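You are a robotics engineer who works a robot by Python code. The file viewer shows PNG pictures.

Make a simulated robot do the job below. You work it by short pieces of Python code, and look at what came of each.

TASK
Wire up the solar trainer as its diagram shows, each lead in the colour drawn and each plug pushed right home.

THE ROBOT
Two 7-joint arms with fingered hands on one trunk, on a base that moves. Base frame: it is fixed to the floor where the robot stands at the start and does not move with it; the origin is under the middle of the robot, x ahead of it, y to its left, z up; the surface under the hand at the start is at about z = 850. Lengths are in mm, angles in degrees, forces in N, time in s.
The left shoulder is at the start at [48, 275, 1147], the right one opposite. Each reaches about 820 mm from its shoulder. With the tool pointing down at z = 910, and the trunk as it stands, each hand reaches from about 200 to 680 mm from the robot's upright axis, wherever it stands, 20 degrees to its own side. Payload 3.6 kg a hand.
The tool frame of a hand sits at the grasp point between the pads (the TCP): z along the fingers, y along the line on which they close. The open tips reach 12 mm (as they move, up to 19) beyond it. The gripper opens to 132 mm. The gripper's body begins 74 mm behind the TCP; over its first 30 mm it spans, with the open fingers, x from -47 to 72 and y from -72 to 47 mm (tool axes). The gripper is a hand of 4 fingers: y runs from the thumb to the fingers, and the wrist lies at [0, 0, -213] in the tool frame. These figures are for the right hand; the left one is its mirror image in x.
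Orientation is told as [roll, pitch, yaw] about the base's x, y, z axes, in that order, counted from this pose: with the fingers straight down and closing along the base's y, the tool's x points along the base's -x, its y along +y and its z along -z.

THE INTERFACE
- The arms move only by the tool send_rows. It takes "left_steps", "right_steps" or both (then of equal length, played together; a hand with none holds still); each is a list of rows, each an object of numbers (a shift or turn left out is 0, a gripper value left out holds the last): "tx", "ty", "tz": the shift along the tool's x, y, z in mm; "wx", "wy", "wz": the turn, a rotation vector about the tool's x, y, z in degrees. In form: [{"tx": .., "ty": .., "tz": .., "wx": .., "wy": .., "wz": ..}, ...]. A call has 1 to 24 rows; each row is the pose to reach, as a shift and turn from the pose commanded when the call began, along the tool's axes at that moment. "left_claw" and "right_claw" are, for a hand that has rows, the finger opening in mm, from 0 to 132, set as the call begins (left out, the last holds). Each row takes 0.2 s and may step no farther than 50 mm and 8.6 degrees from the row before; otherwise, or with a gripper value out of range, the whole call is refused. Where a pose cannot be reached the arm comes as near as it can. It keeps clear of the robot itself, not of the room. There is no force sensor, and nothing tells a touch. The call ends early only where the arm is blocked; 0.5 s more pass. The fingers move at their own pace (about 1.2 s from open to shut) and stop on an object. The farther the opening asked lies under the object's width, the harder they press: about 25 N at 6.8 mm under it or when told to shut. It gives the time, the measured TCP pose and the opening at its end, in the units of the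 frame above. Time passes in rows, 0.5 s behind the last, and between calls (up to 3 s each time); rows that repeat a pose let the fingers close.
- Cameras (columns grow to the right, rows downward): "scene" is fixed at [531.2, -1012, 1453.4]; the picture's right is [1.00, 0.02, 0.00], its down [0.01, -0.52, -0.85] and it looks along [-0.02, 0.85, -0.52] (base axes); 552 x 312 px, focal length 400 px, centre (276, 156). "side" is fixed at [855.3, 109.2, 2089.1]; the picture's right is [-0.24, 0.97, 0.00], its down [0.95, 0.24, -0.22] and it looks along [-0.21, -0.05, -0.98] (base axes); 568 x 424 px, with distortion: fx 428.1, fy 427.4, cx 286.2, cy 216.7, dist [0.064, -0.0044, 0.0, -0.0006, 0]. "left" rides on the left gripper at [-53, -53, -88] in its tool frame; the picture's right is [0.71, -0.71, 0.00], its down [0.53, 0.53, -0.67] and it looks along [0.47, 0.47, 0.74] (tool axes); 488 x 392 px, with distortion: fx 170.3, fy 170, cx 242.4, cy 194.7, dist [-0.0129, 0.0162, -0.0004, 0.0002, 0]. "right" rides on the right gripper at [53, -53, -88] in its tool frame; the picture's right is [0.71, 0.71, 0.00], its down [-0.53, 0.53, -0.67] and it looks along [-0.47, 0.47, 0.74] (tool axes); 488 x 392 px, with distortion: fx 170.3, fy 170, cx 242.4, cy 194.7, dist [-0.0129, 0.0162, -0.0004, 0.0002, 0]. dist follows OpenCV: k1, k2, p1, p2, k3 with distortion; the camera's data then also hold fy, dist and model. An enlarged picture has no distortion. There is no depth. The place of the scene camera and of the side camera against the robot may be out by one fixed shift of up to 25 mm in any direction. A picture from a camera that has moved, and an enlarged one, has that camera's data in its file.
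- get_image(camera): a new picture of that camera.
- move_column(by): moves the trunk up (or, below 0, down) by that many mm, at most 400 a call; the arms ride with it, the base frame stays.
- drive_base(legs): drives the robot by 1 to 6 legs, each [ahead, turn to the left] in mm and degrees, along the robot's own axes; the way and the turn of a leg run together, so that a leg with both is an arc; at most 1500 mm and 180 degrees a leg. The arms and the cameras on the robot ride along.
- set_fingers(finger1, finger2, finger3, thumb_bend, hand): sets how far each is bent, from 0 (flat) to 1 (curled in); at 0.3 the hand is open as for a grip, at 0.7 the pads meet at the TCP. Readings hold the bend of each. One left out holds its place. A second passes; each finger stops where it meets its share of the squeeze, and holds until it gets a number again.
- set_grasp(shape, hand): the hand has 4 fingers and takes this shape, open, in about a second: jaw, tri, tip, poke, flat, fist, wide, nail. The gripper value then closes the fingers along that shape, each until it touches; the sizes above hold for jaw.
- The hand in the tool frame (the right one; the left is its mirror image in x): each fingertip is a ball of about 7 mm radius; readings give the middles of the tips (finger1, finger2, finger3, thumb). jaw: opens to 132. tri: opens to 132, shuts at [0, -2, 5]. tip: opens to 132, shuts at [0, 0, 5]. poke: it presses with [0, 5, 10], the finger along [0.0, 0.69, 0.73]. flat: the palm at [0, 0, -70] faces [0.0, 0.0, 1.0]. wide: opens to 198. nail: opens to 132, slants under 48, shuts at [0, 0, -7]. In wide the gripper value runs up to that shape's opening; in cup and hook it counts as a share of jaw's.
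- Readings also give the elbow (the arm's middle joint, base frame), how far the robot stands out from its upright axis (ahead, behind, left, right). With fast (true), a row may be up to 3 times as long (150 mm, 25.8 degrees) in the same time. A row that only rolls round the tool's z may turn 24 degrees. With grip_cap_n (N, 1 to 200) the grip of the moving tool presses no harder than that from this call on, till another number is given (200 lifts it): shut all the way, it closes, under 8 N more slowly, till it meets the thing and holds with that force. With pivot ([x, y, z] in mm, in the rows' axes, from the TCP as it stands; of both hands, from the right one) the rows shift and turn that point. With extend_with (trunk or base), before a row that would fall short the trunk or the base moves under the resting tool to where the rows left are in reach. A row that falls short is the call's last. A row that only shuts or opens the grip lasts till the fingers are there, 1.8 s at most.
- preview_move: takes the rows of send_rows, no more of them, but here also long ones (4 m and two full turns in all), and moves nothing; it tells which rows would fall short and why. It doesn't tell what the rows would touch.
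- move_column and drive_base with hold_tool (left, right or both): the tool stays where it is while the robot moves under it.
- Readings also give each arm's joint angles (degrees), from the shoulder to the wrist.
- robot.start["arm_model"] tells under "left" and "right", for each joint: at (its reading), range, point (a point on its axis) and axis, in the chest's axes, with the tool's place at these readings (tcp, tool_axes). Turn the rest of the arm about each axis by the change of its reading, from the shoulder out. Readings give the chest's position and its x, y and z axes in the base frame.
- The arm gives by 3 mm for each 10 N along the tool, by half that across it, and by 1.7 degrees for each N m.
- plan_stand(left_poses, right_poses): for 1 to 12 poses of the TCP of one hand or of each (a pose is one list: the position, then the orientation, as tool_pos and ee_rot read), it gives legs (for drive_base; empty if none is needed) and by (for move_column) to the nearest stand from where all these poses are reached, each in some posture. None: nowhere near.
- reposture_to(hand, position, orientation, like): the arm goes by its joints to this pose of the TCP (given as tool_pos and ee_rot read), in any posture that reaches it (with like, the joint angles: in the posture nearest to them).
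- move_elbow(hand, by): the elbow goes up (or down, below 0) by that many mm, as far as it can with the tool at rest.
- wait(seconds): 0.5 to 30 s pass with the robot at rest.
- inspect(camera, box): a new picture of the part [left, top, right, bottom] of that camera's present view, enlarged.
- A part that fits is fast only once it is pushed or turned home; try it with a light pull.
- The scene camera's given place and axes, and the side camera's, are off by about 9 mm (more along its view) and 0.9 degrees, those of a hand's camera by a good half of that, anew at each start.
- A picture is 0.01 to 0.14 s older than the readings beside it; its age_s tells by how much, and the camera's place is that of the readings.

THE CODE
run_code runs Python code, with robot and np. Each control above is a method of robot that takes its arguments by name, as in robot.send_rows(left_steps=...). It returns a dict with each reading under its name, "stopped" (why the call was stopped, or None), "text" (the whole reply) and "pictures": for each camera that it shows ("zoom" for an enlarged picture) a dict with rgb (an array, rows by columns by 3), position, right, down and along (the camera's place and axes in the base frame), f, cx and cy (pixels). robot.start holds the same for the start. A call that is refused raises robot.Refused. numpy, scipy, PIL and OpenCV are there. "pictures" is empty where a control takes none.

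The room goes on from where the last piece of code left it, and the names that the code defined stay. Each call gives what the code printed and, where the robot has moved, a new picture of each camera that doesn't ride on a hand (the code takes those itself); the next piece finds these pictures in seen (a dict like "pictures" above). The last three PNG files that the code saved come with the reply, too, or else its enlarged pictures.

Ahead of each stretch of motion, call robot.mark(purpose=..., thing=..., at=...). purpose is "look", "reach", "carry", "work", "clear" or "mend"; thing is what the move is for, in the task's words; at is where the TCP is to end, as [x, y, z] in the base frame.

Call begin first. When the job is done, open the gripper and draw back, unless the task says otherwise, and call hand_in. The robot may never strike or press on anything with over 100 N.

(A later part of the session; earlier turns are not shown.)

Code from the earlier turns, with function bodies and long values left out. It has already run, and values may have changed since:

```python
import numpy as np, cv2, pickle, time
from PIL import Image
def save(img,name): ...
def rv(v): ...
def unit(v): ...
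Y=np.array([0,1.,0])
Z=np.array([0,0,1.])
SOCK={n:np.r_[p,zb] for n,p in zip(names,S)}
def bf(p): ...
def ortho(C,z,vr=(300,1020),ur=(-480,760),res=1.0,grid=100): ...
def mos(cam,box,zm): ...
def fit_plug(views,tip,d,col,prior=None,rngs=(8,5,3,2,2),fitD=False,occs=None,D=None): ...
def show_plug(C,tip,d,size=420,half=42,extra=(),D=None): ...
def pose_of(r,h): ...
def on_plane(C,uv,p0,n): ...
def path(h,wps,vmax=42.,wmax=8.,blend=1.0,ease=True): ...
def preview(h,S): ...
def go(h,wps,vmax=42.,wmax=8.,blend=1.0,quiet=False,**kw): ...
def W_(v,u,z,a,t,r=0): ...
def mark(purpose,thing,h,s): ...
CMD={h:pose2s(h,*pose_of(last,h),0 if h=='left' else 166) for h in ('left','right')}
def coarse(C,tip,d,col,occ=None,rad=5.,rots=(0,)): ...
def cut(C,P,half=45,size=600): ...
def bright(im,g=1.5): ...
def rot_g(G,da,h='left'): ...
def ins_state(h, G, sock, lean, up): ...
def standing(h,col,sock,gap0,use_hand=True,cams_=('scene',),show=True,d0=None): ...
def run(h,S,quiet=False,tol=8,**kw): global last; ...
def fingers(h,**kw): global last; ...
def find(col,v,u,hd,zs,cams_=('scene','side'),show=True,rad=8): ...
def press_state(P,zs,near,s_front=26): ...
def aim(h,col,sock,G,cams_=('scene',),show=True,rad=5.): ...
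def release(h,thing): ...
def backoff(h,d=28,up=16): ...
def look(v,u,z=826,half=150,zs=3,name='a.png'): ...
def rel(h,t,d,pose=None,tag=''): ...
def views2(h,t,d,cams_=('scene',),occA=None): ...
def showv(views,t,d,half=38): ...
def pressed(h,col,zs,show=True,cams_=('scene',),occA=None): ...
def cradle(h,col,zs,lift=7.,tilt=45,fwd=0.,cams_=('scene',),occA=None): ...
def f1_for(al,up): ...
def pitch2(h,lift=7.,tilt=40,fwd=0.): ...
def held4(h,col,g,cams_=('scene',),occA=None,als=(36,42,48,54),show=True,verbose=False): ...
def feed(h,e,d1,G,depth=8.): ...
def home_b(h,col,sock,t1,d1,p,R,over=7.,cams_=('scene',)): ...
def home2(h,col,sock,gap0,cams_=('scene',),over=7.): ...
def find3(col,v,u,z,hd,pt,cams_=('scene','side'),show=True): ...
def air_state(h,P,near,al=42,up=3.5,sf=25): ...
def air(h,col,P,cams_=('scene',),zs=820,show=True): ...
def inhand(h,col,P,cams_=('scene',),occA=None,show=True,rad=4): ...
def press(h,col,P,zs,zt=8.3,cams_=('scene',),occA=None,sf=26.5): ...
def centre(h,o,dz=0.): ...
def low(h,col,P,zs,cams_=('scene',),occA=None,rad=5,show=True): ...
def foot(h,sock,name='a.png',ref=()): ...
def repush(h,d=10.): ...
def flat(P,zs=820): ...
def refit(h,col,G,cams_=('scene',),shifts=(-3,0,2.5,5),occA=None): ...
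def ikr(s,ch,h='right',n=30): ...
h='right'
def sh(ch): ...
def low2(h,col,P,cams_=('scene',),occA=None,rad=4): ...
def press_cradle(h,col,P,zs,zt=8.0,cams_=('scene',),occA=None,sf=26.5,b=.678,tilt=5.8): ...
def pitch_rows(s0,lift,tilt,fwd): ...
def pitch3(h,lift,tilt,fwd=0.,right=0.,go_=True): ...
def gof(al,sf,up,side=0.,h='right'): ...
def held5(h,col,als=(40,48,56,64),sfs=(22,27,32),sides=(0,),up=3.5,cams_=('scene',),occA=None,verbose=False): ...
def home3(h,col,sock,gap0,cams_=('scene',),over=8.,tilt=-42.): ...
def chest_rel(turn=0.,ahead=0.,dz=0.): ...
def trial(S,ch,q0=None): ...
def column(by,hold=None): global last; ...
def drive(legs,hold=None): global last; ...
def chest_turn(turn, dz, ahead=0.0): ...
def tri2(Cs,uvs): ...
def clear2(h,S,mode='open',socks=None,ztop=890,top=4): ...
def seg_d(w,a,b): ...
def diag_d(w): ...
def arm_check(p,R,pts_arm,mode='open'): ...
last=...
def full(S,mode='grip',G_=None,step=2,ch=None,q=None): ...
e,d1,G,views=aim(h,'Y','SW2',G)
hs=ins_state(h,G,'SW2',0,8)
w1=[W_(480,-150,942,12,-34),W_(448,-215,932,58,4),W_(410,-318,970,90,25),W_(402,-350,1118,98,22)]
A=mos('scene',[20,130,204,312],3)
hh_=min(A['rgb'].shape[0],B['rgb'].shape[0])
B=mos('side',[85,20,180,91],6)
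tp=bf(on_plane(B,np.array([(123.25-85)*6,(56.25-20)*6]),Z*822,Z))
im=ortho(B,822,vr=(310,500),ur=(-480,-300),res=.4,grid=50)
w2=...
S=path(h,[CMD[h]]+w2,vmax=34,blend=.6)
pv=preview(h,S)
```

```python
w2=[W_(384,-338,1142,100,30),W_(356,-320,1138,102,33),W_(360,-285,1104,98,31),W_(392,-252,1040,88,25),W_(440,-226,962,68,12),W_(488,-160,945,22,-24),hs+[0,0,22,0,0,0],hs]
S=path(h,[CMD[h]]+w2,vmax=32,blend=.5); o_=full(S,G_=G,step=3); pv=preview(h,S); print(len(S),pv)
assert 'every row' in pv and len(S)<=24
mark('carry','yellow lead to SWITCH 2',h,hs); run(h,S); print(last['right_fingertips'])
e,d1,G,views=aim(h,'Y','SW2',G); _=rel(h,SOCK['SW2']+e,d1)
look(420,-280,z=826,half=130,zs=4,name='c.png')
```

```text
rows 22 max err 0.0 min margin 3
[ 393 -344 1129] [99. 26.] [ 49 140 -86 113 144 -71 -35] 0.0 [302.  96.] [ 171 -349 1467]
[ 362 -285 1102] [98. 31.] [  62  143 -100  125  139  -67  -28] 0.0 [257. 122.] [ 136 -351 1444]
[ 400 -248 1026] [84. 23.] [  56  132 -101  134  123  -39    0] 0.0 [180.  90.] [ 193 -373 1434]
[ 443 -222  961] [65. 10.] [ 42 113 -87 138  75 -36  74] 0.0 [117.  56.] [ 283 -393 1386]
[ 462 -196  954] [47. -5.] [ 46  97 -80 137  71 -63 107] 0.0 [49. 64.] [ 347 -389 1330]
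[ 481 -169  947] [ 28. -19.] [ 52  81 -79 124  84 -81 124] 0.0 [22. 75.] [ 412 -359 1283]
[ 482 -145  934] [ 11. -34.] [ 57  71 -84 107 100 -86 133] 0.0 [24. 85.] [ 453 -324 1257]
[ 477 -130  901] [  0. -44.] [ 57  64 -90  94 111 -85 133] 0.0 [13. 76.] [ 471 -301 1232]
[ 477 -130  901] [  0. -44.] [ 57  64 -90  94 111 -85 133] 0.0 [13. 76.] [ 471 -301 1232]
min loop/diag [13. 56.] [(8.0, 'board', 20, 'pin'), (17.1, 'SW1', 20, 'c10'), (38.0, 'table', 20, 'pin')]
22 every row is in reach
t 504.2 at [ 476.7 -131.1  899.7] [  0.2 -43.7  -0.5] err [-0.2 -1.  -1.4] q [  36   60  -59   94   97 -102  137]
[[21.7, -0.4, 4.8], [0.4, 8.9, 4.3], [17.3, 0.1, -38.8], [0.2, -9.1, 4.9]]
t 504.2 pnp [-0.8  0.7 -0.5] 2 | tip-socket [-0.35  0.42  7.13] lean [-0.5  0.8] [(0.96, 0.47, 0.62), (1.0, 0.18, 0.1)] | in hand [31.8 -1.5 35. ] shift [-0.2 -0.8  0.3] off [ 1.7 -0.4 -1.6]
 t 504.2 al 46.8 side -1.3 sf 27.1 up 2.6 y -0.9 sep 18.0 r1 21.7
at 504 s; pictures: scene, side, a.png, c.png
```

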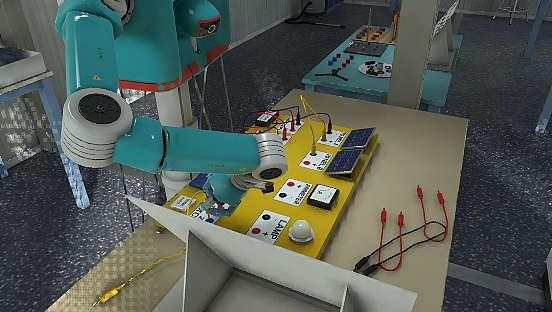

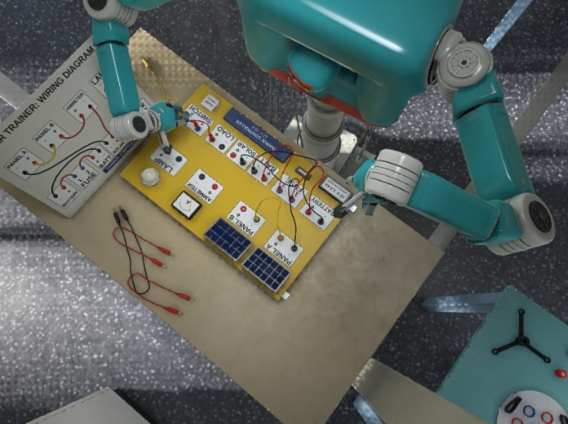

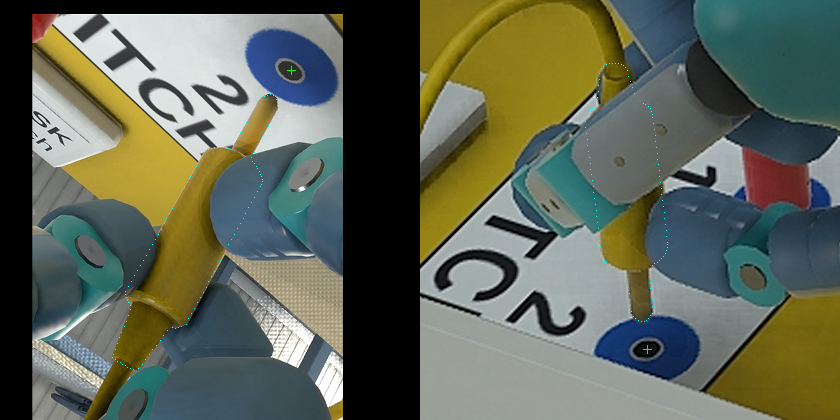

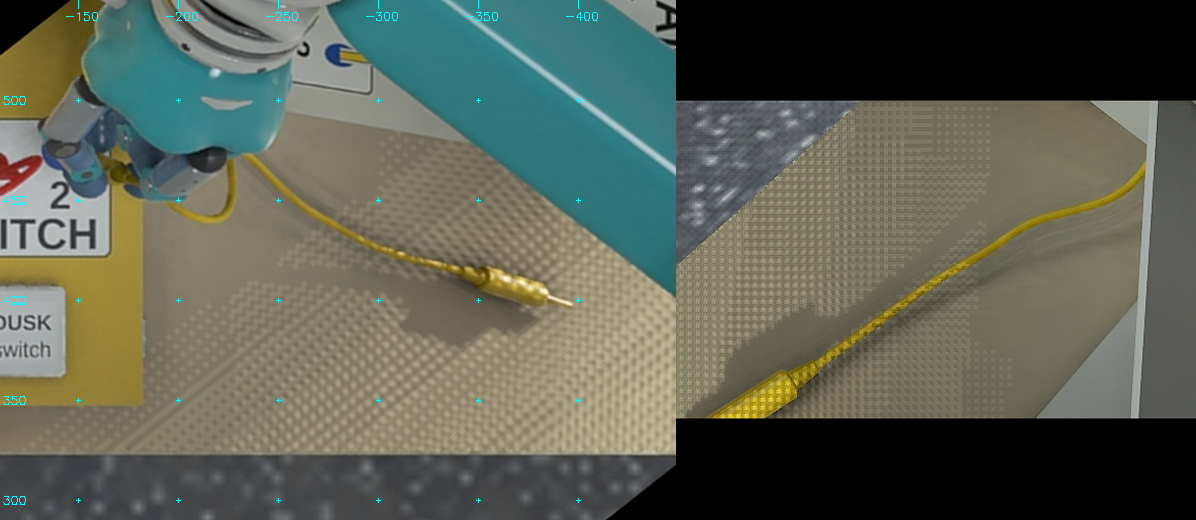

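```python
mark('work','yellow plug into SWITCH 2',h,CMD[h]-[0,0,15,0,0,0])
feed(h,e,d1,G,depth=7.5); t1,d1,gap,_=standing(h,'Y','SW2',10.5)
assert gap<11.9
gap=home3(h,'Y','SW2',gap,over=8.5); foot(h,'SW2','b.png')
```

```text
t 505.7 at [ 476.2 -127.5  887.5] [  0.2 -43.2  -1.4] err [-0.7  2.4  1. ] q [  36   59  -61   92   96 -100  136]
t 505.7 SW2 gap 11.28 lean [1.46 1.67] [(0.22, 0.55, 0.6), (0.62, 0.19, 0.0)] pinch rel. socket [-3.15 -0.01 37.5 ]
t 506.8 f1 r 29.7 z 5.7 | f2 17.2 z 5.5 | th -17.0 z 4.9 [0.56, 0.64, 1.0, 0.64]
t 506.8 SW2 gap 11.35 lean [ 0.65 -3.42] [(0.2, 0.65, 0.34), (0.52, 0.38, 0.74)] pinch rel. socket [-2.2  -0.35 36.76]
t 507.6 SW2 gap 11.18 lean [ 1.57 -3.28] [(0.23, 0.57, 0.73), (0.52, 0.59, 0.0)] pinch rel. socket [-0.03 -2.49 50.74]
tips off the shoulder place [-1.26  0.62  0.84]
t 508.4 f1 r 29.7 z 5.7 | f2 9.0 z 5.8 | th -8.6 z 5.0 [0.56, 0.68, 1.0, 0.69]
t 510.9 at [ 480.5 -129.5  886.7] [  0.2 -43.2  -0.1] err [ 0.9 -0.4 -1.6] q [  36   59  -60   92   96 -100  135]
t 510.9 SW2 gap 0.29 lean [1.71 1.39] [(0.01, 0.46, 0.01), (0.0, 0.63, 0.0)] pinch rel. socket [-0.14 -0.39 38.07]
at 511 s; pictures: scene, side, a.png, b.png
```

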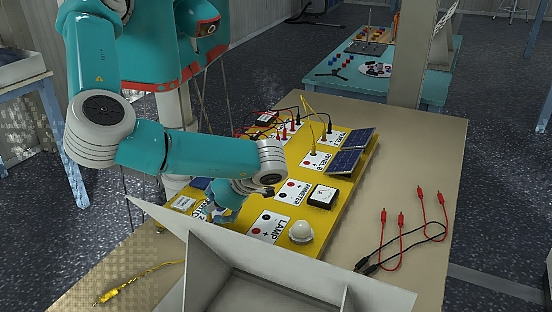

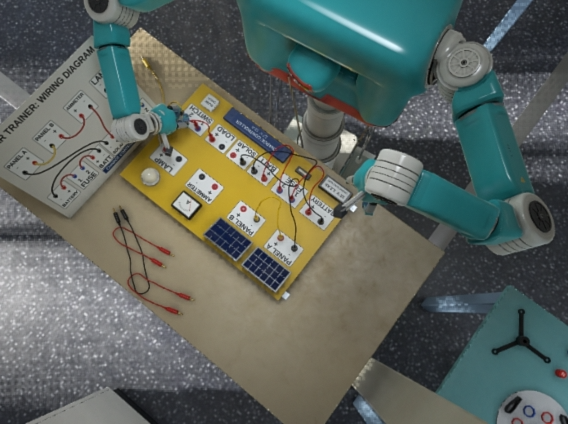

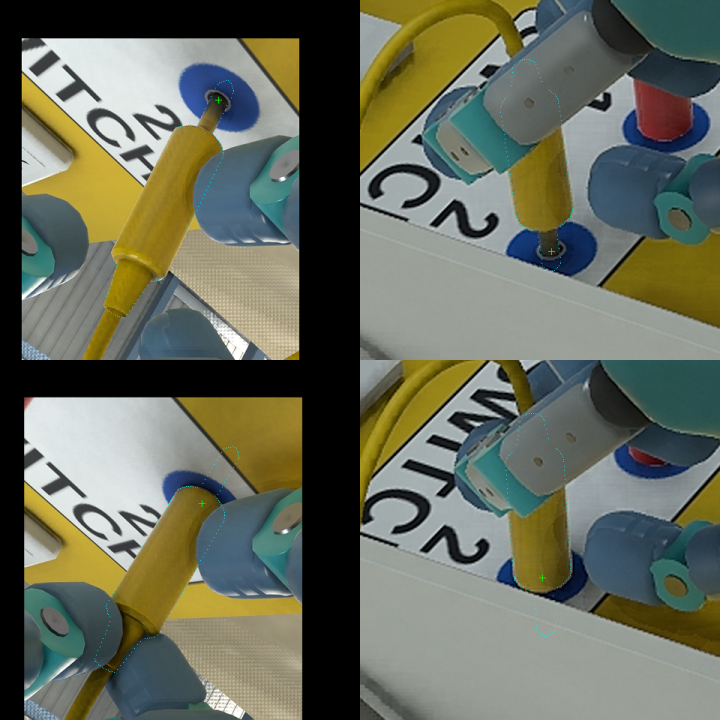

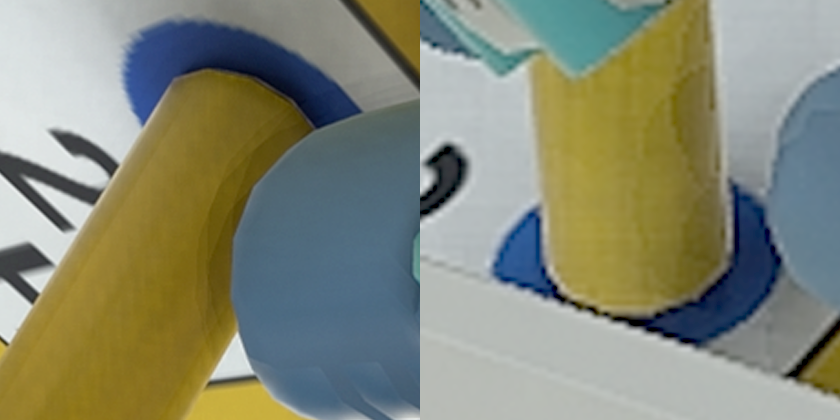

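```python
P0=find('Y',397,-398,252,820); P=flat(P0,820); g=press_state(P,820,250); hov=g+[0,0,15,0,0,0]
wps=[backoff(h,26,16),W_(500,-160,968,25,-26),W_(452,-245,962,85,6),W_(412,-335,945,170,0),hov+np.r_[Z*34,-10,-2,0],hov]
S=path(h,[CMD[h]]+wps,wmax=8.4); o_=full(S,'open',step=3); print(len(S),preview(h,S))
S2=[g]+pitch_rows(g,5,40,0); o2=full(S2,'cradle',step=1,q=o_[-1][0])
```

```text
found tip [ 397.68 -396.41  826.55] heading -107.7 pitch 0.0 mid z 826.5 [(0.76, 0.97, 0.97), (0.84, 1.0, 0.73)]
rows 33 max err 0.0 min margin 8
[ 495 -132  903] [  2. -40.] [ 42  62 -66  93  98 -97 134] 0.0 [18. 60.] [ 444 -310 1187]
[ 500 -158  960] [ 23. -27.] [ 55  75 -77 114  93 -90 125] 0.0 [39. 84.] [ 439 -337 1269]
[ 484 -189  966] [ 45. -15.] [ 54  88 -80 130  80 -78 108] 0.0 [28. 66.] [ 392 -370 1309]
[ 466 -220  964] [68. -3.] [ 46 103 -80 136  73 -58  81] 0.0 [90. 48.] [ 325 -391 1353]
[ 449 -251  961] [91.  5.] [ 39 112 -82 133  83 -42  39] 0.0 [130.  38.] [ 287 -391 1386]
[ 437 -278  956] [116.   4.] [ 36 114 -82 130  85 -41  10] 0.0 [167.  40.] [ 281 -390 1392]
[ 426 -304  951] [141.   2.] [ 32 116 -82 129  83 -39 -17] 0.0 [195.  42.] [ 275 -388 1399]
[ 414 -330  945] [166.   0.] [ 28 118 -83 127  82 -33 -45] 0.0 [216.  51.] [ 269 -386 1407]
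[ 412 -341  925] [191.   1.] [ 24 115 -82 124  81 -32 -71] 0.0 [227.  54.] [ 278 -390 1394]
[ 411 -349  902] [216.   2.] [ 22 111 -81 120  78 -31 -93] 0.0 [240.  46.] [ 287 -395 1374]
[ 410 -356  874] [242.   3.] [  19  106  -80  117   70  -31 -113] 0.0 [237.  42.] [ 295 -399 1349]
[ 410 -356  844] [252.   5.] [  18  100  -80  114   62  -33 -117] 0.0 [229.  42.] [ 303 -402 1320]
min loop/diag [18. 37.] [(16.7, 'table', 31, 'c5'), (29.0, 'SW2', 0, 'c11'), (44.1, 'SW1', 0, 'c11')]
33 every row is in reach
rows 7 max err 0.0 min margin 28
[ 410 -356  829] [252.   5.] [  17   98  -81  111   61  -32 -116] 0.0 [227.  42.] [ 306 -402 1306]
[ 410 -356  830] [252.   9.] [  17   97  -80  113   56  -39 -111] 0.0 [220.  37.] [ 309 -402 1301]
[ 410 -356  832] [252.  16.] [  19   94  -79  115   52  -49 -106] 0.0 [197.  34.] [ 315 -401 1289]
[ 410 -356  833] [252.  22.] [  20   91  -79  116   49  -60 -102] 0.0 [170.  33.] [ 324 -398 1272]
[ 410 -356  833] [252.  30.] [ 22  87 -79 115  46 -70 -99] 0.0 [144.  36.] [ 334 -393 1253]
[ 410 -356  834] [252.  36.] [ 23  83 -80 114  45 -78 -97] 0.0 [122.  37.] [ 345 -386 1234]
[ 410 -356  834] [252.  40.] [ 25  80 -82 113  45 -83 -95] 0.0 [107.  35.] [ 353 -380 1222]
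[ 410 -356  834] [252.  40.] [ 25  80 -82 113  45 -83 -95] 0.0 [107.  35.] [ 353 -380 1222]
min loop/diag [107.  33.] [(3.2, 'table', 0, 'c5'), (85.1, 'board', 5, 'body-100'), (89.1, 'SW2', 5, 'body-213')]
at 511 s; pictures: scene, side, b.png
```

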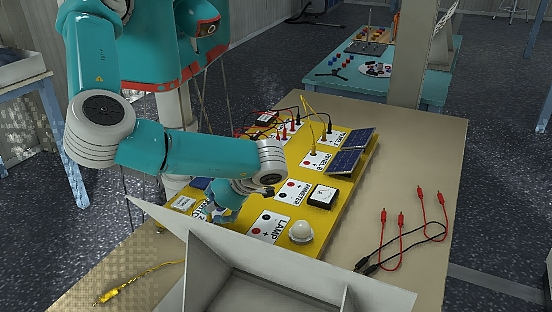

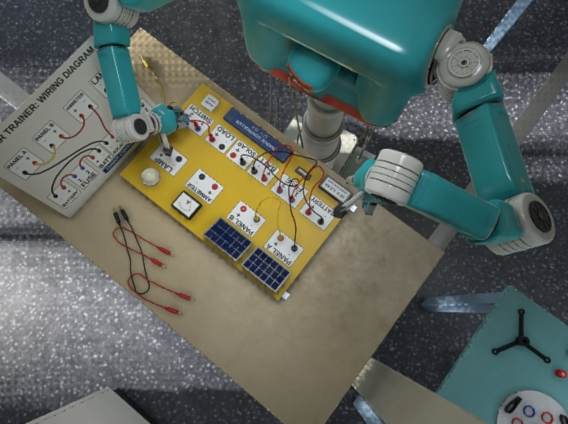

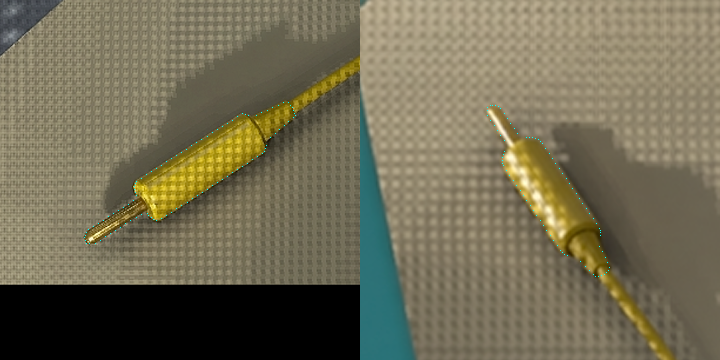

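```python
release(h,'yellow plug in SWITCH 2')
mark('reach','other plug of the yellow lead, for LAMP +',h,hov)
go(h,wps,wmax=8.4)
P=low(h,'Y',P,820)
```

```text
t 511.8 f1 r 38.0 z 5.2 | f2 16.2 z 5.5 | th -16.9 z 5.3 [0.51, 0.64, 1.0, 0.64]
t 515.6 at [ 432.2 -288.7  953.1] [124.5   3.    0. ] err [-1.3 -2.  -1. ] q [ 13 115 -60 130  86 -39   1]
t 519.2 at [ 412.  -356.9  843.9] [252.4   4.8   0.1] err [ 1.6 -0.5  0.2] q [   5  100  -66  114   64  -35 -119]
low [(0.27, 0.64, 0.76)] moved [0.4 0.6 0.2] t 519.2 al 4.9 side 0.1 sf 25.5 up -17.7 y 1.9 sep 33.1 r1 38.0
   pin y at finger 1: 1.6
at 519 s; pictures: scene, side, a.png
```

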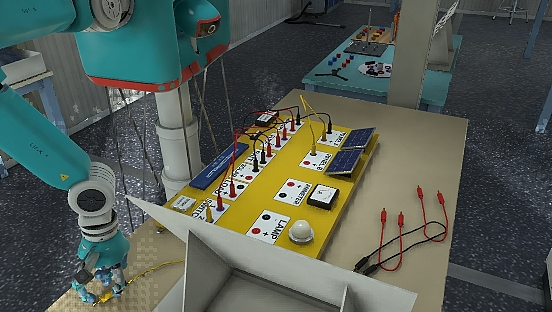

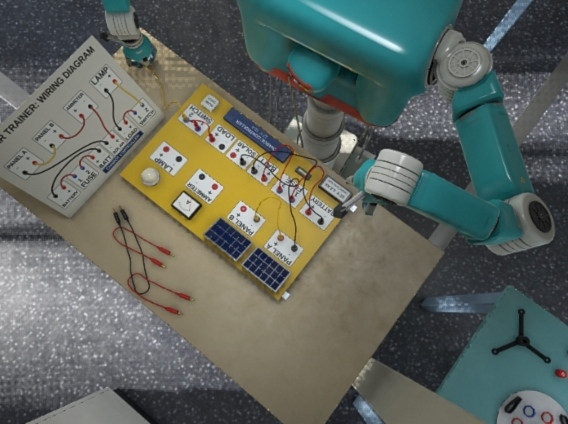

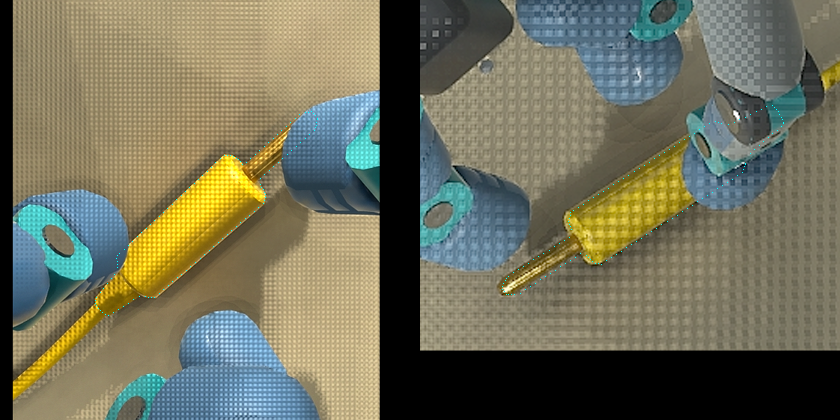

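```python
G,o=press_cradle(h,'Y',P,820,zt=7.9,sf=26.3)
print(last['right_fingertips'],last['right_bend'])
```

```text
t 520.1 at [ 409.9 -356.7  827.9] [252.3   6.1   0.1] err [ 0.6 -1.7  0.2] q [   5   97  -66  112   60  -37 -116]
t 521.4 f1 r 38.0 z 5.2 | f2 12.2 z 5.3 | th -10.1 z 4.4 [0.51, 0.67, 1.0, 0.68]
pressed(14) [(0.09, 0.54, 0.95), (0.12, 0.21, 0.0)] t 521.4 al 18.2 side 3.3 sf 25.4 up 2.9 y -1.7 sep 22.3 r1 38.0
[[38.0, -0.3, 5.2], [0.1, 12.2, 5.3], [17.3, 0.1, -38.8], [0.2, -10.1, 4.4]] [0.51, 0.67, 1.0, 0.68]
at 523 s; pictures: scene, side, a.png
```

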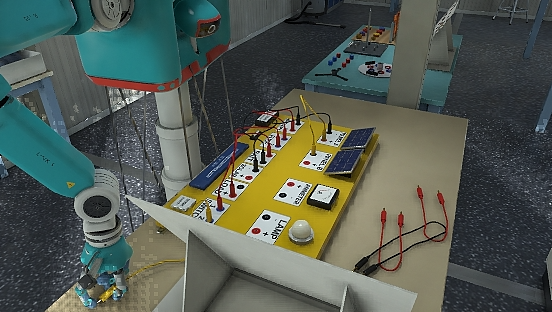

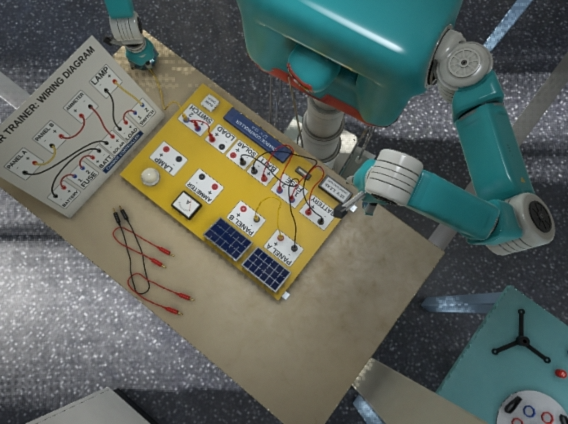

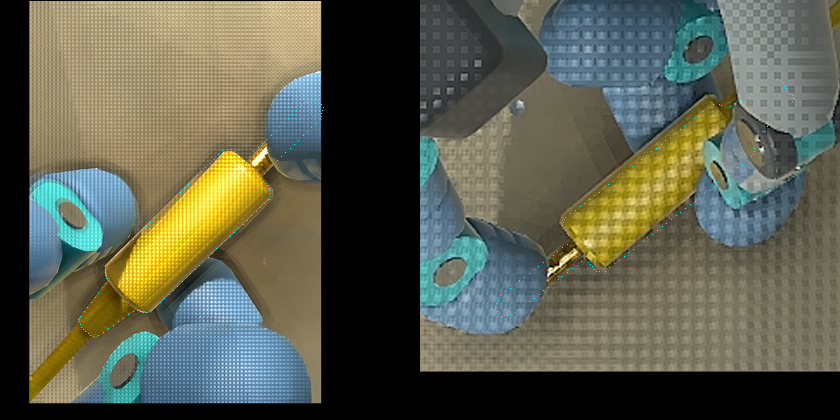

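```python
def fresh():
    global last
    r=robot.get_image(camera='side')
    if 'right_fingertips' in r: last=r
    print('t',last['clock'],last[h+'_fingertips'])
fresh(); G,o=pressed(h,'Y',820)
```

```text
t 521.4 [[38.0, -0.3, 5.2], [0.1, 12.2, 5.3], [17.3, 0.1, -38.8], [0.2, -10.1, 4.4]]
pressed(14) [(0.34, 0.73, 0.71), (0.13, 0.7, 0.0)] t 521.4 al 18.1 side 4.6 sf 23.6 up 2.2 y -1.5 sep 22.3 r1 38.0
at 523 s; pictures: a.png
```

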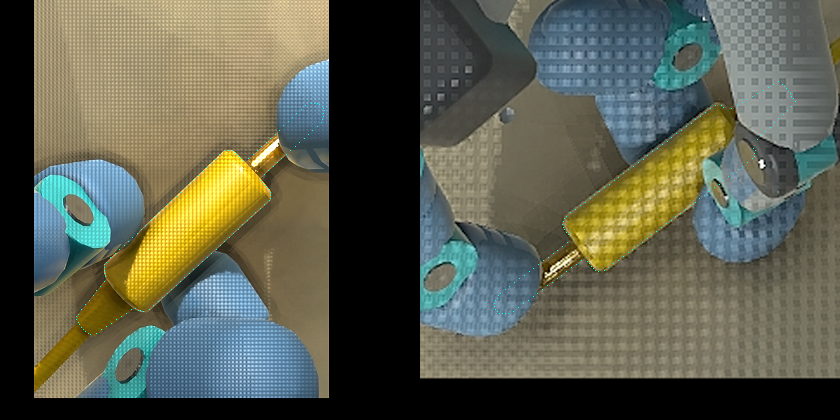

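```python
pitch2(h,4.5,41)
G,o=held5(h,'Y',als=(26,34,42,50),sfs=(24,),sides=(0,5),verbose=True); print(last['right_fingertips'])
```

```text
t 525.0 at [ 411.  -355.2  832.4] [252.5  41.2  -0.1] err [ 1.8 -0.2  0.1] q [ 18  79 -72 113  43 -88 -98]
   3.73 t 525.0 al 38.2 side 7.9 sf 23.3 up 3.8 y -0.5 sep 23.5 r1 38.3
   3.60 t 525.0 al 33.1 side 5.4 sf 23.1 up 3.8 y -0.6 sep 23.5 r1 38.3
held5 [(0.49, 0.68, 1.0), (0.54, 0.25, 0.0)] t 525.0 al 40.4 side 8.8 sf 23.1 up 4.4 y -0.8 sep 23.5 r1 38.3
[[38.3, 0.0, 6.1], [0.2, 9.7, 5.8], [17.3, 0.1, -38.8], [0.2, -13.8, 7.1]]
at 525 s; pictures: scene, side, a.png
```

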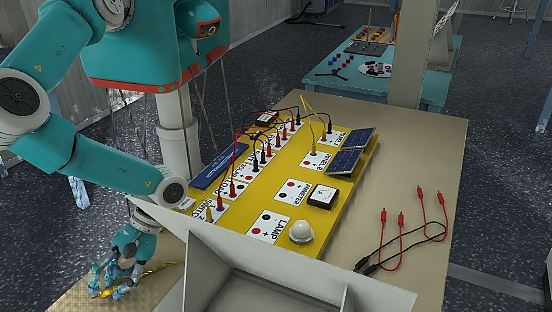

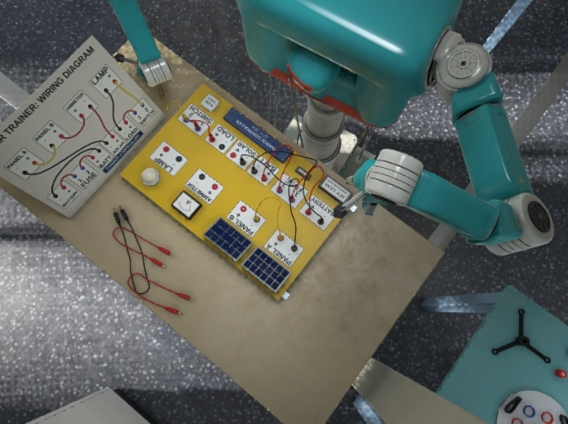

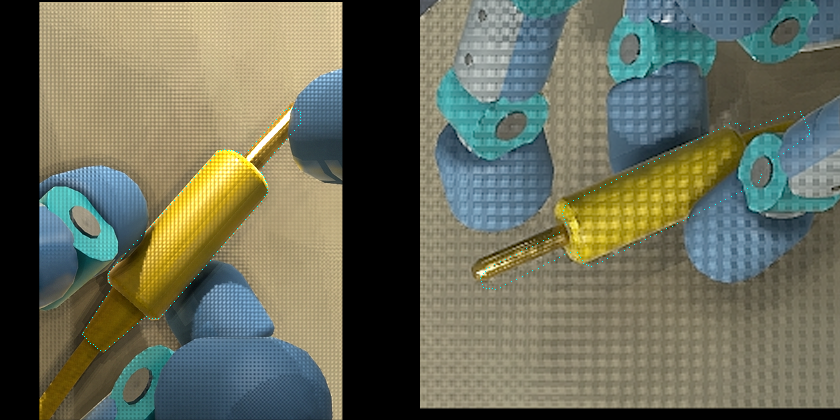

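```python
G,o=held5(h,'Y',als=(29,31,33,35),sfs=(22,24),sides=(3,6),verbose=True); print('y at finger1',(G[0]-G[1]*22)[1])
```

```text
2.07 t 525.0 al 31.5 side 1.4 sf 23.4 up -0.5 y 5.5 sep 23.5 r1 38.3
   2.04 t 525.0 al 35.6 side 2.9 sf 21.5 up 5.9 y 2.6 sep 23.5 r1 38.3
held5 [(0.41, 0.21, 0.0), (0.59, 0.26, 0.06)] t 525.0 al 42.6 side 5.9 sf 20.8 up 6.0 y 2.7 sep 23.5 r1 38.3
y at finger1 2.2153012412842057
at 525 s; pictures: a.png
```

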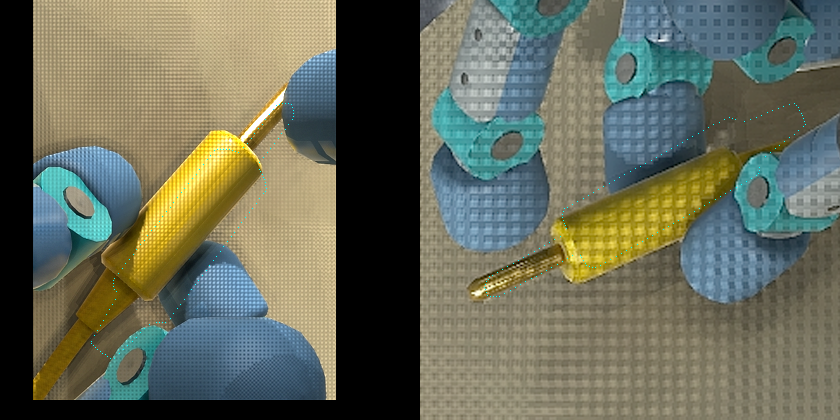

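```python
p,R=pose_of(last,h); g0=gof(34,23,3); views,occs=views2(h,p+R@g0[0],R@g0[1]); 
for C_ in views:
    C_['rgb']=cv2.medianBlur(cv2.GaussianBlur(C_['rgb'],(0,0),1.2),5); C_.pop('_f',None)
cc_=p+R@(g0[0]-g0[1]*28)
save(bright(np.hstack([cut(C_,cc_,42,630) for C_ in views]),1.2),'a.png')
tips=np.array(last[h+'_fingertips']); cw=p+R@((tips[1]+tips[3])/2); out=[]
for al in (28,33,38):
  for sd in (2,7):
    g0=gof(al,23,3,sd); t,d=p+R@(g0[0]+Y*-2),R@g0[1]
    t1,d1,q=fit_plug(views,t,d,'Y',prior=lambda t_,d_:np.r_[((cw-t_)-d_*((cw-t_)@d_))@R[:,1]/1.5,(d_-d)/.3],occs=occs,rngs=(8,6,4,3,2)); rel(h,t1,d1,tag=str(q)); out.append((sum(a[0]*1.2+a[1]*2+max(a[2],0)*.7 for a in q),t1,d1))
out.sort(key=lambda a:-a[0]); t1,d1=out[0][1:]; G,o=rel(h,t1,d1); save(bright(np.hstack([show_plug(C_,t1,d1,size=480,half=42) for C_ in views]),1.2),'b.png')
```

```text
[(0.61, 0.57, 0.98), (0.33, 0.13, 0.16)] t 525.0 al 38.1 side 7.8 sf 23.3 up 3.8 y -0.5 sep 23.5 r1 38.3
[(0.59, 0.58, 0.98), (0.3, 0.13, 0.16)] t 525.0 al 38.0 side 7.8 sf 23.3 up 3.8 y -0.5 sep 23.5 r1 38.3
[(0.62, 0.57, 0.99), (0.28, 0.15, 0.16)] t 525.0 al 38.2 side 7.9 sf 23.3 up 3.8 y -0.5 sep 23.5 r1 38.3
[(0.61, 0.58, 0.98), (0.3, 0.13, 0.16)] t 525.0 al 38.0 side 7.8 sf 23.3 up 3.8 y -0.5 sep 23.5 r1 38.3
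[(0.64, 0.57, 0.99), (0.28, 0.15, 0.16)] t 525.0 al 38.3 side 7.9 sf 23.3 up 3.8 y -0.5 sep 23.5 r1 38.3
[(0.61, 0.57, 0.99), (0.33, 0.13, 0.16)] t 525.0 al 38.2 side 7.9 sf 23.3 up 3.8 y -0.5 sep 23.5 r1 38.3
 t 525.0 al 38.3 side 7.9 sf 23.3 up 3.8 y -0.5 sep 23.5 r1 38.3
at 525 s; pictures: a.png, b.png
```

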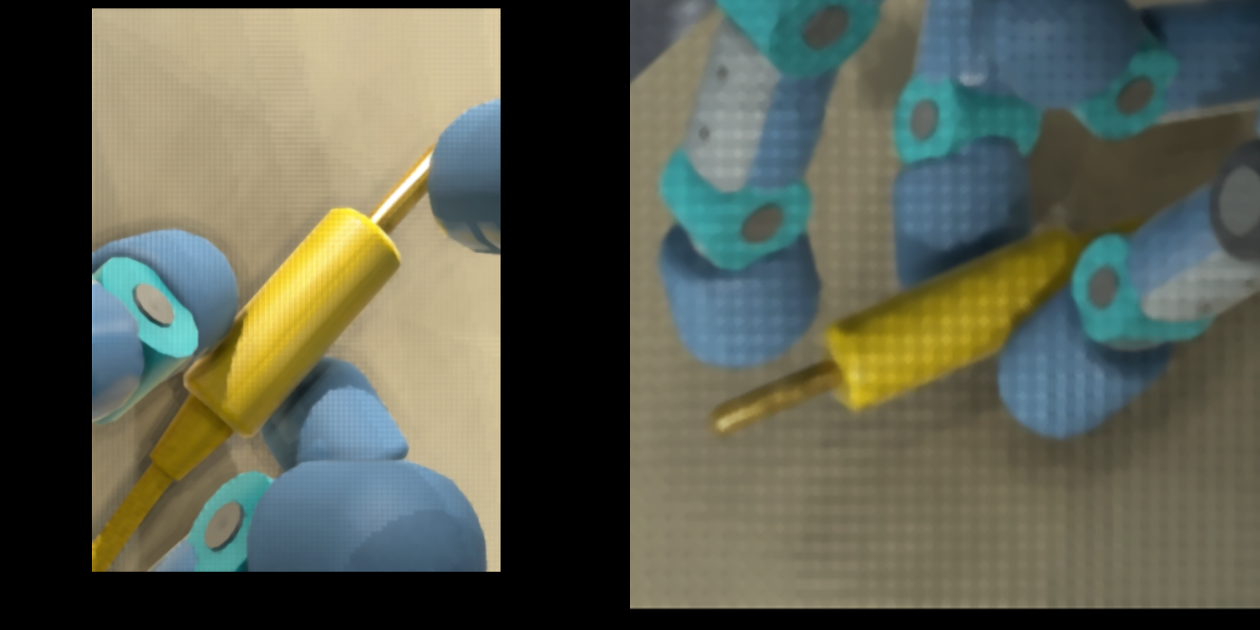

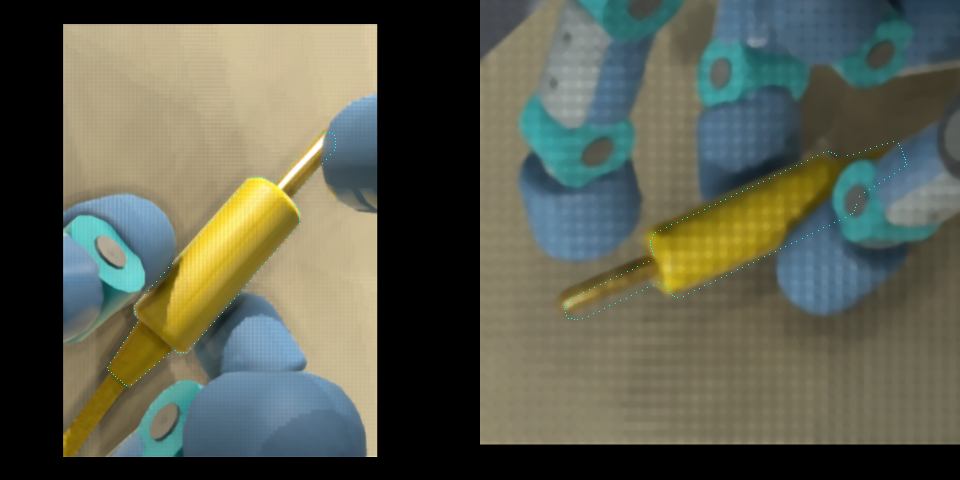

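```python
Gq=gof(45,23,3,5); hs=ins_state(h,Gq,'LAMP+',85,8)
wps=[W_(414,-348,875,246,26),W_(428,-300,940,195,2),W_(470,-220,975,140,-6),W_(552,-160,985,100,-26),W_(588,-122,945,87,-42),hs+[0,0,20,0,0,0],hs]
S=path(h,[CMD[h]]+wps,wmax=8.4); o_=full(S,G_=Gq,step=3); print(len(S),preview(h,S))
fingers(h,finger1=.611)
def smooth_views(views):
    for C_ in views: C_['rgb']=cv2.medianBlur(cv2.GaussianBlur(C_['rgb'],(0,0),1.2),5); C_.pop('_f',None)
def held6(h,col,G0,das=(0,5,10),dsd=(0,),cams_=('scene',),occA=None,sm=False,verbose=False):
    p,R=pose_of(last,h); tips=np.array(last[h+'_fingertips']); c=(tips[1]+tips[3])/2; cw=p+R@c
    views,occs=views2(h,p+R@G0[0],R@G0[1],cams_,occA); out=[]
    if sm: smooth_views(views)
    for da in das:
        for ds in dsd:
            g0=rot_g(G0,da,h); n=np.cross(Y,g0[1]); Rr=rv(-unit(n)*ds); g0=(c+Rr@(g0[0]-c),Rr@g0[1]); t,d=p+R@g0[0],R@g0[1]
            for co in (0,1):
                if co:
                    t,d=coarse(views[0],t,d,col,occs[0],rad=4,rots=(-8,-4,0,4,8))
                t1,d1,q=fit_plug(views,t,d,col,prior=lambda t_,d_:np.r_[((cw-t_)-d_*((cw-t_)@d_))@R[:,1]/1.,(d_-d)/.3],occs=occs,rngs=(8,6,4,3,2))
                out.append((sum(w_*(a[0]*1.2+a[1]*2+max(a[2],0)*.7) for a,w_ in zip(q,(1.3,1,1))),t1,d1,q))
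    out.sort(key=lambda a:-a[0])
    if verbose:
        for a in out[1:3]: rel(h,a[1],a[2],tag='   %.2f'%a[0])
    _,t1,d1,q=out[0]; G,o=rel(h,t1,d1,tag='held6 %s'%q); showv(views,t1,d1); return G,o
G,o=held6(h,'Y',G,das=(3,8),sm=True)
```

```text
rows 25 max err 0.0 min margin 4
[ 411 -353  843] [251.  37.] [ 19  82 -72 116  46 -84 -98] 0.0 [117.  34.] [ 335 -390 1226]
[ 417 -336  891] [233.  20.] [ 17  98 -65 121  66 -65 -94] 0.0 [180.  27.] [ 311 -402 1309]
[ 424 -315  920] [211.   9.] [ 15 107 -62 124  79 -51 -81] 0.0 [203.  29.] [ 296 -398 1356]
[ 434 -288  945] [187.   1.] [ 14 114 -61 131  79 -41 -54] 0.0 [179.  40.] [ 286 -391 1388]
[ 453 -252  961] [162.  -3.] [ 16 112 -56 136  72 -46 -18] 0.0 [142.  44.] [ 292 -392 1380]
[ 477 -216  975] [138.  -8.] [ 18 103 -49 140  66 -63  17] 0.0 [114.  64.] [ 310 -398 1340]
[ 522 -182  981] [115. -19.] [ 32  82 -51 137  58 -93  47] 0.0 [59. 87.] [ 376 -377 1249]
[ 567 -144  967] [ 94. -33.] [  61   63  -82  120   64 -104   76] 0.0 [ -8. 109.] [ 486 -289 1247]
[ 590 -118  897] [ 85. -45.] [  73   41 -106   90   78  -96   81] 0.0 [ 44. 102.] [ 541 -176 1235]
[ 590 -118  897] [ 85. -45.] [  73   41 -106   90   78  -96   81] 0.0 [ 44. 102.] [ 541 -176 1235]
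min loop/diag [-8. 26.] [(8.0, 'board', 23, 'pin'), (31.3, 'lamp', 23, 'c3'), (36.0, 'table', 0, 'pin')]
25 every row is in reach
t 526.0 f1 r 22.3 z 6.0 | f2 12.9 z 5.8 | th -10.8 z 4.8 [0.61, 0.66, 1.0, 0.67]
held6 [(0.11, 0.55, 0.56), (0.41, 0.15, 0.0)] t 526.0 al 44.5 side 6.7 sf 23.6 up 1.1 y 0.2 sep 23.7 r1 22.3
at 526 s; pictures: scene, side, a.png
```

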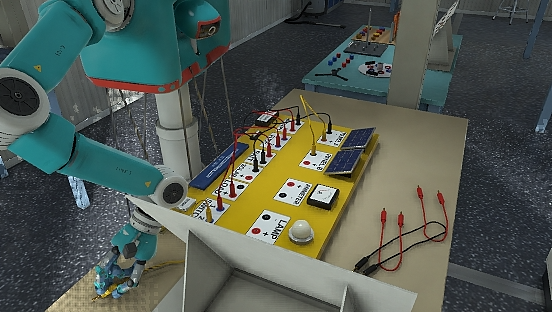

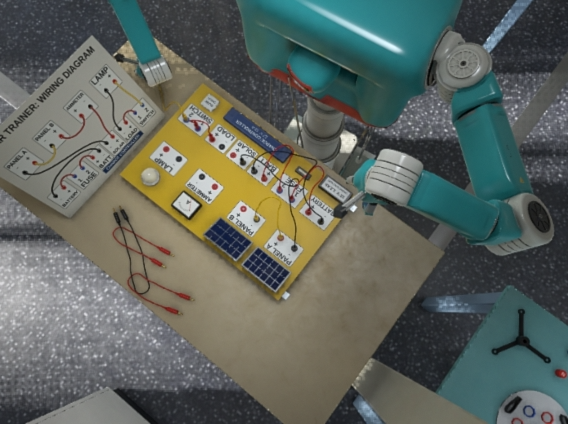

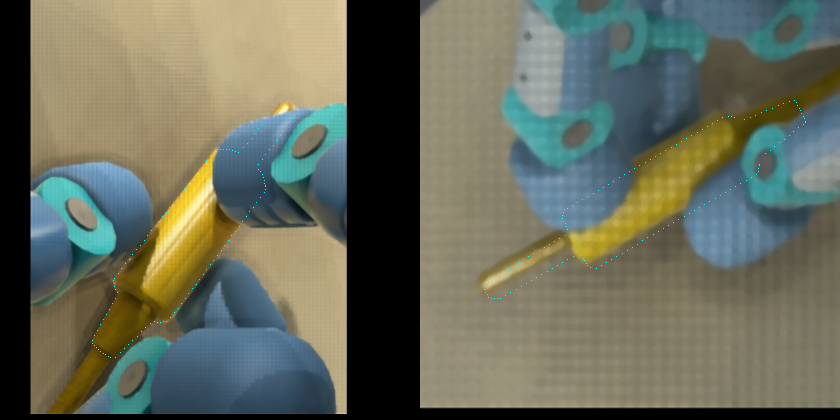

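```python
def mk(G):
    hs=ins_state(h,G,'LAMP+',70,8)
    return hs,[W_(414,-348,875,246,26),W_(428,-300,940,195,2),W_(480,-220,972,132,-6),W_(578,-170,975,84,-24),W_(592,-124,945,72,-42),hs+[0,0,20,0,0,0],hs]
hs,wps=mk(G); S=path(h,[CMD[h]]+wps,wmax=8.4); o_=full(S,G_=G,step=0); pv=preview(h,S); print(len(S),pv); assert 'every row' in pv
fingers(h,finger2=.683,thumb_bend=.683); G,o=held6(h,'Y',G,das=(-2,3),dsd=(0,-5),sm=True); save(np.array(Image.open('a.png')),'b.png')
hs,wps=mk(G)
if -.5<o['up']<5:
    mark('carry','yellow lead to LAMP +',h,hs); go(h,wps,wmax=8.4); print(last['right_fingertips'])
    e,d1,G,views=aim(h,'Y','LAMP+',G); _=rel(h,SOCK['LAMP+']+e,d1)
```

```text
rows 27 max err 0.0 min margin 6
min loop/diag [24. 26.] [(8.0, 'board', 25, 'pin'), (28.1, 'lamp', 25, 'c3'), (33.8, 'table', 0, 'pin')]
27 every row is in reach
t 527.4 f1 r 22.3 z 6.0 | f2 10.6 z 5.9 | th -9.6 z 4.4 [0.61, 0.67, 1.0, 0.68]
held6 [(0.19, 0.38, 0.56), (0.26, 0.1, 0.33)] t 527.4 al 47.3 side 5.1 sf 23.5 up 2.9 y -0.3 sep 20.2 r1 22.3
t 530.7 at [ 461.5 -249.   959.6] [155.2  -3.    0.1] err [ 0.6  0.3 -0.7] q [ 17 110 -55 136  72 -49 -11]
t 533.7 at [ 587.9 -117.7  897.3] [ 70.3 -42.8   5.1] err [-0.9  0.   0.1] q [  62   43  -88   84   76 -105   83]
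[[22.3, 0.4, 6.0], [-0.1, 10.6, 5.9], [17.3, 0.1, -38.8], [0.0, -9.6, 4.4]]
t 533.7 pnp [0.8 0.8 0.5] 3 | tip-socket [-1.37  0.73  8.21] lean [-3.   0.1] [(0.39, 0.55, 0.32), (0.83, 0.15, 0.1)] | in hand [29.3  2.1 31.8] shift [ 0.5 -1.7 -0.4] off [ 2.9 -0.1 -2.6]
 t 533.7 al 48.1 side 2.2 sf 23.3 up 4.0 y 1.0 sep 20.2 r1 22.3
at 534 s; pictures: scene, side, b.png, a.png
```

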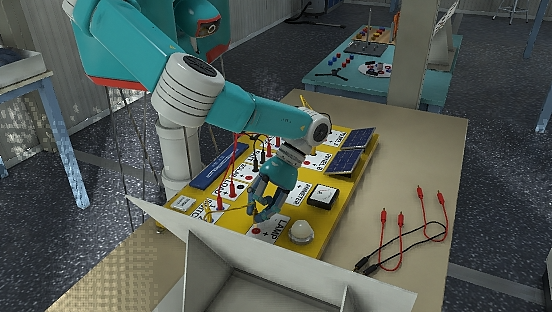

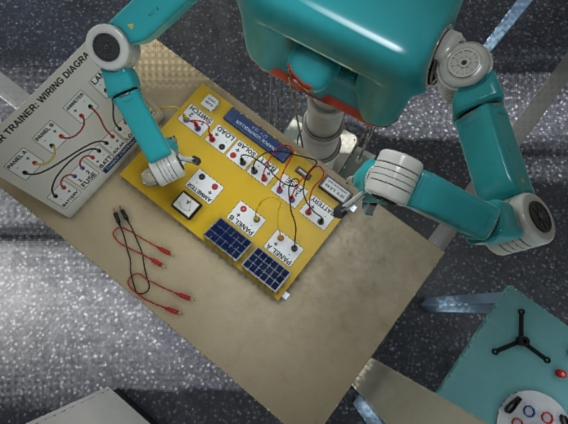

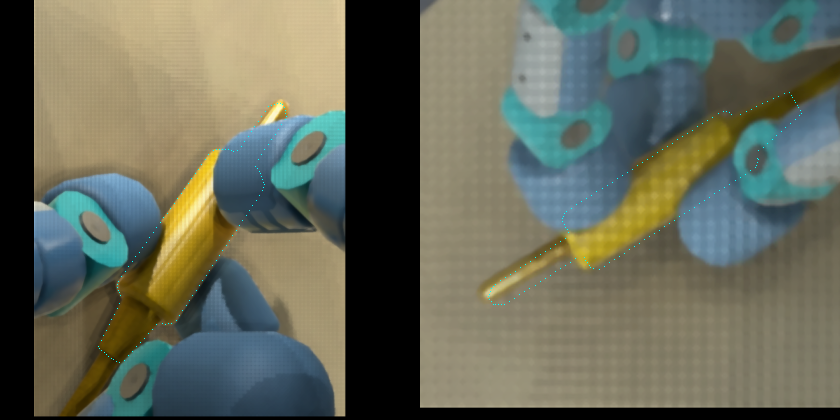

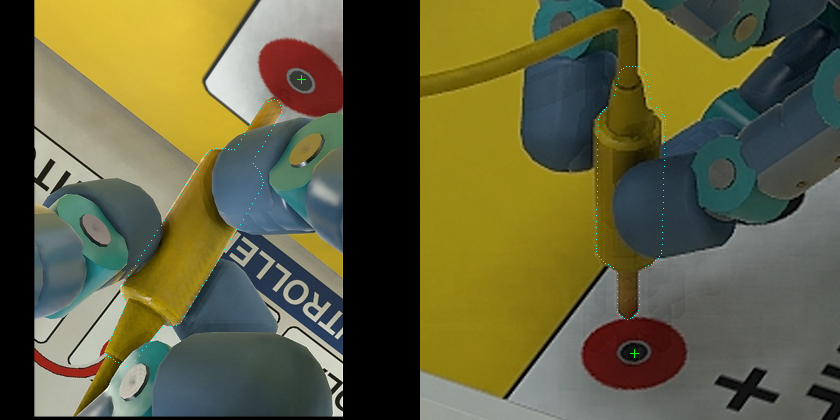

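```python
mark('work','yellow plug into LAMP +',h,CMD[h]-[0,0,15,0,0,0])
feed(h,e,d1,G,depth=7.5); t1,d1,gap,_=standing(h,'Y','LAMP+',10.5)
assert gap<11.9
gap=home3(h,'Y','LAMP+',gap,over=8.5); foot(h,'LAMP+','b.png')
```

```text
t 535.0 at [ 589.5 -118.8  883.3] [ 69.7 -42.    2.4] err [ 1.4 -0.5  1.9] q [  64   43  -93   84   76 -101   87]
t 535.0 LAMP+ gap 10.76 lean [ 0.63 -0.41] [(0.02, 0.61, 0.39), (0.09, 0.24, 0.0)] pinch rel. socket [-1.02 -4.52 32.83]
t 536.2 f1 r 29.5 z 4.8 | f2 16.6 z 4.4 | th -17.1 z 5.4 [0.56, 0.64, 1.0, 0.64]
t 536.2 LAMP+ gap 10.67 lean [-1.8  -3.13] [(0.23, 0.72, 0.66), (0.17, 0.6, 0.45)] pinch rel. socket [-1.39 -4.43 31.41]
t 537.0 LAMP+ gap 10.78 lean [-1.95 -2.47] [(0.29, 0.59, 0.76), (0.17, 0.58, 0.65)] pinch rel. socket [-1.   -1.64 49.49]
tips off the shoulder place [ 0.73  0.83 -0.04]
t 537.8 f1 r 29.5 z 4.8 | f2 7.5 z 5.5 | th -7.0 z 5.3 [0.56, 0.69, 1.0, 0.69]
t 540.1 at [ 590.8 -113.4  889.6] [ 70.2 -42.3   0.1] err [1.3 0.6 0.5] q [  65   43  -94   86   76 -102   90]
t 540.1 LAMP+ gap 0.09 lean [0.17 0.74] [(0.0, 0.48, 0.38), (0.0, 0.49, 0.0)] pinch rel. socket [-0.09  0.71 39.19]
at 540 s; pictures: scene, side, a.png, b.png
```

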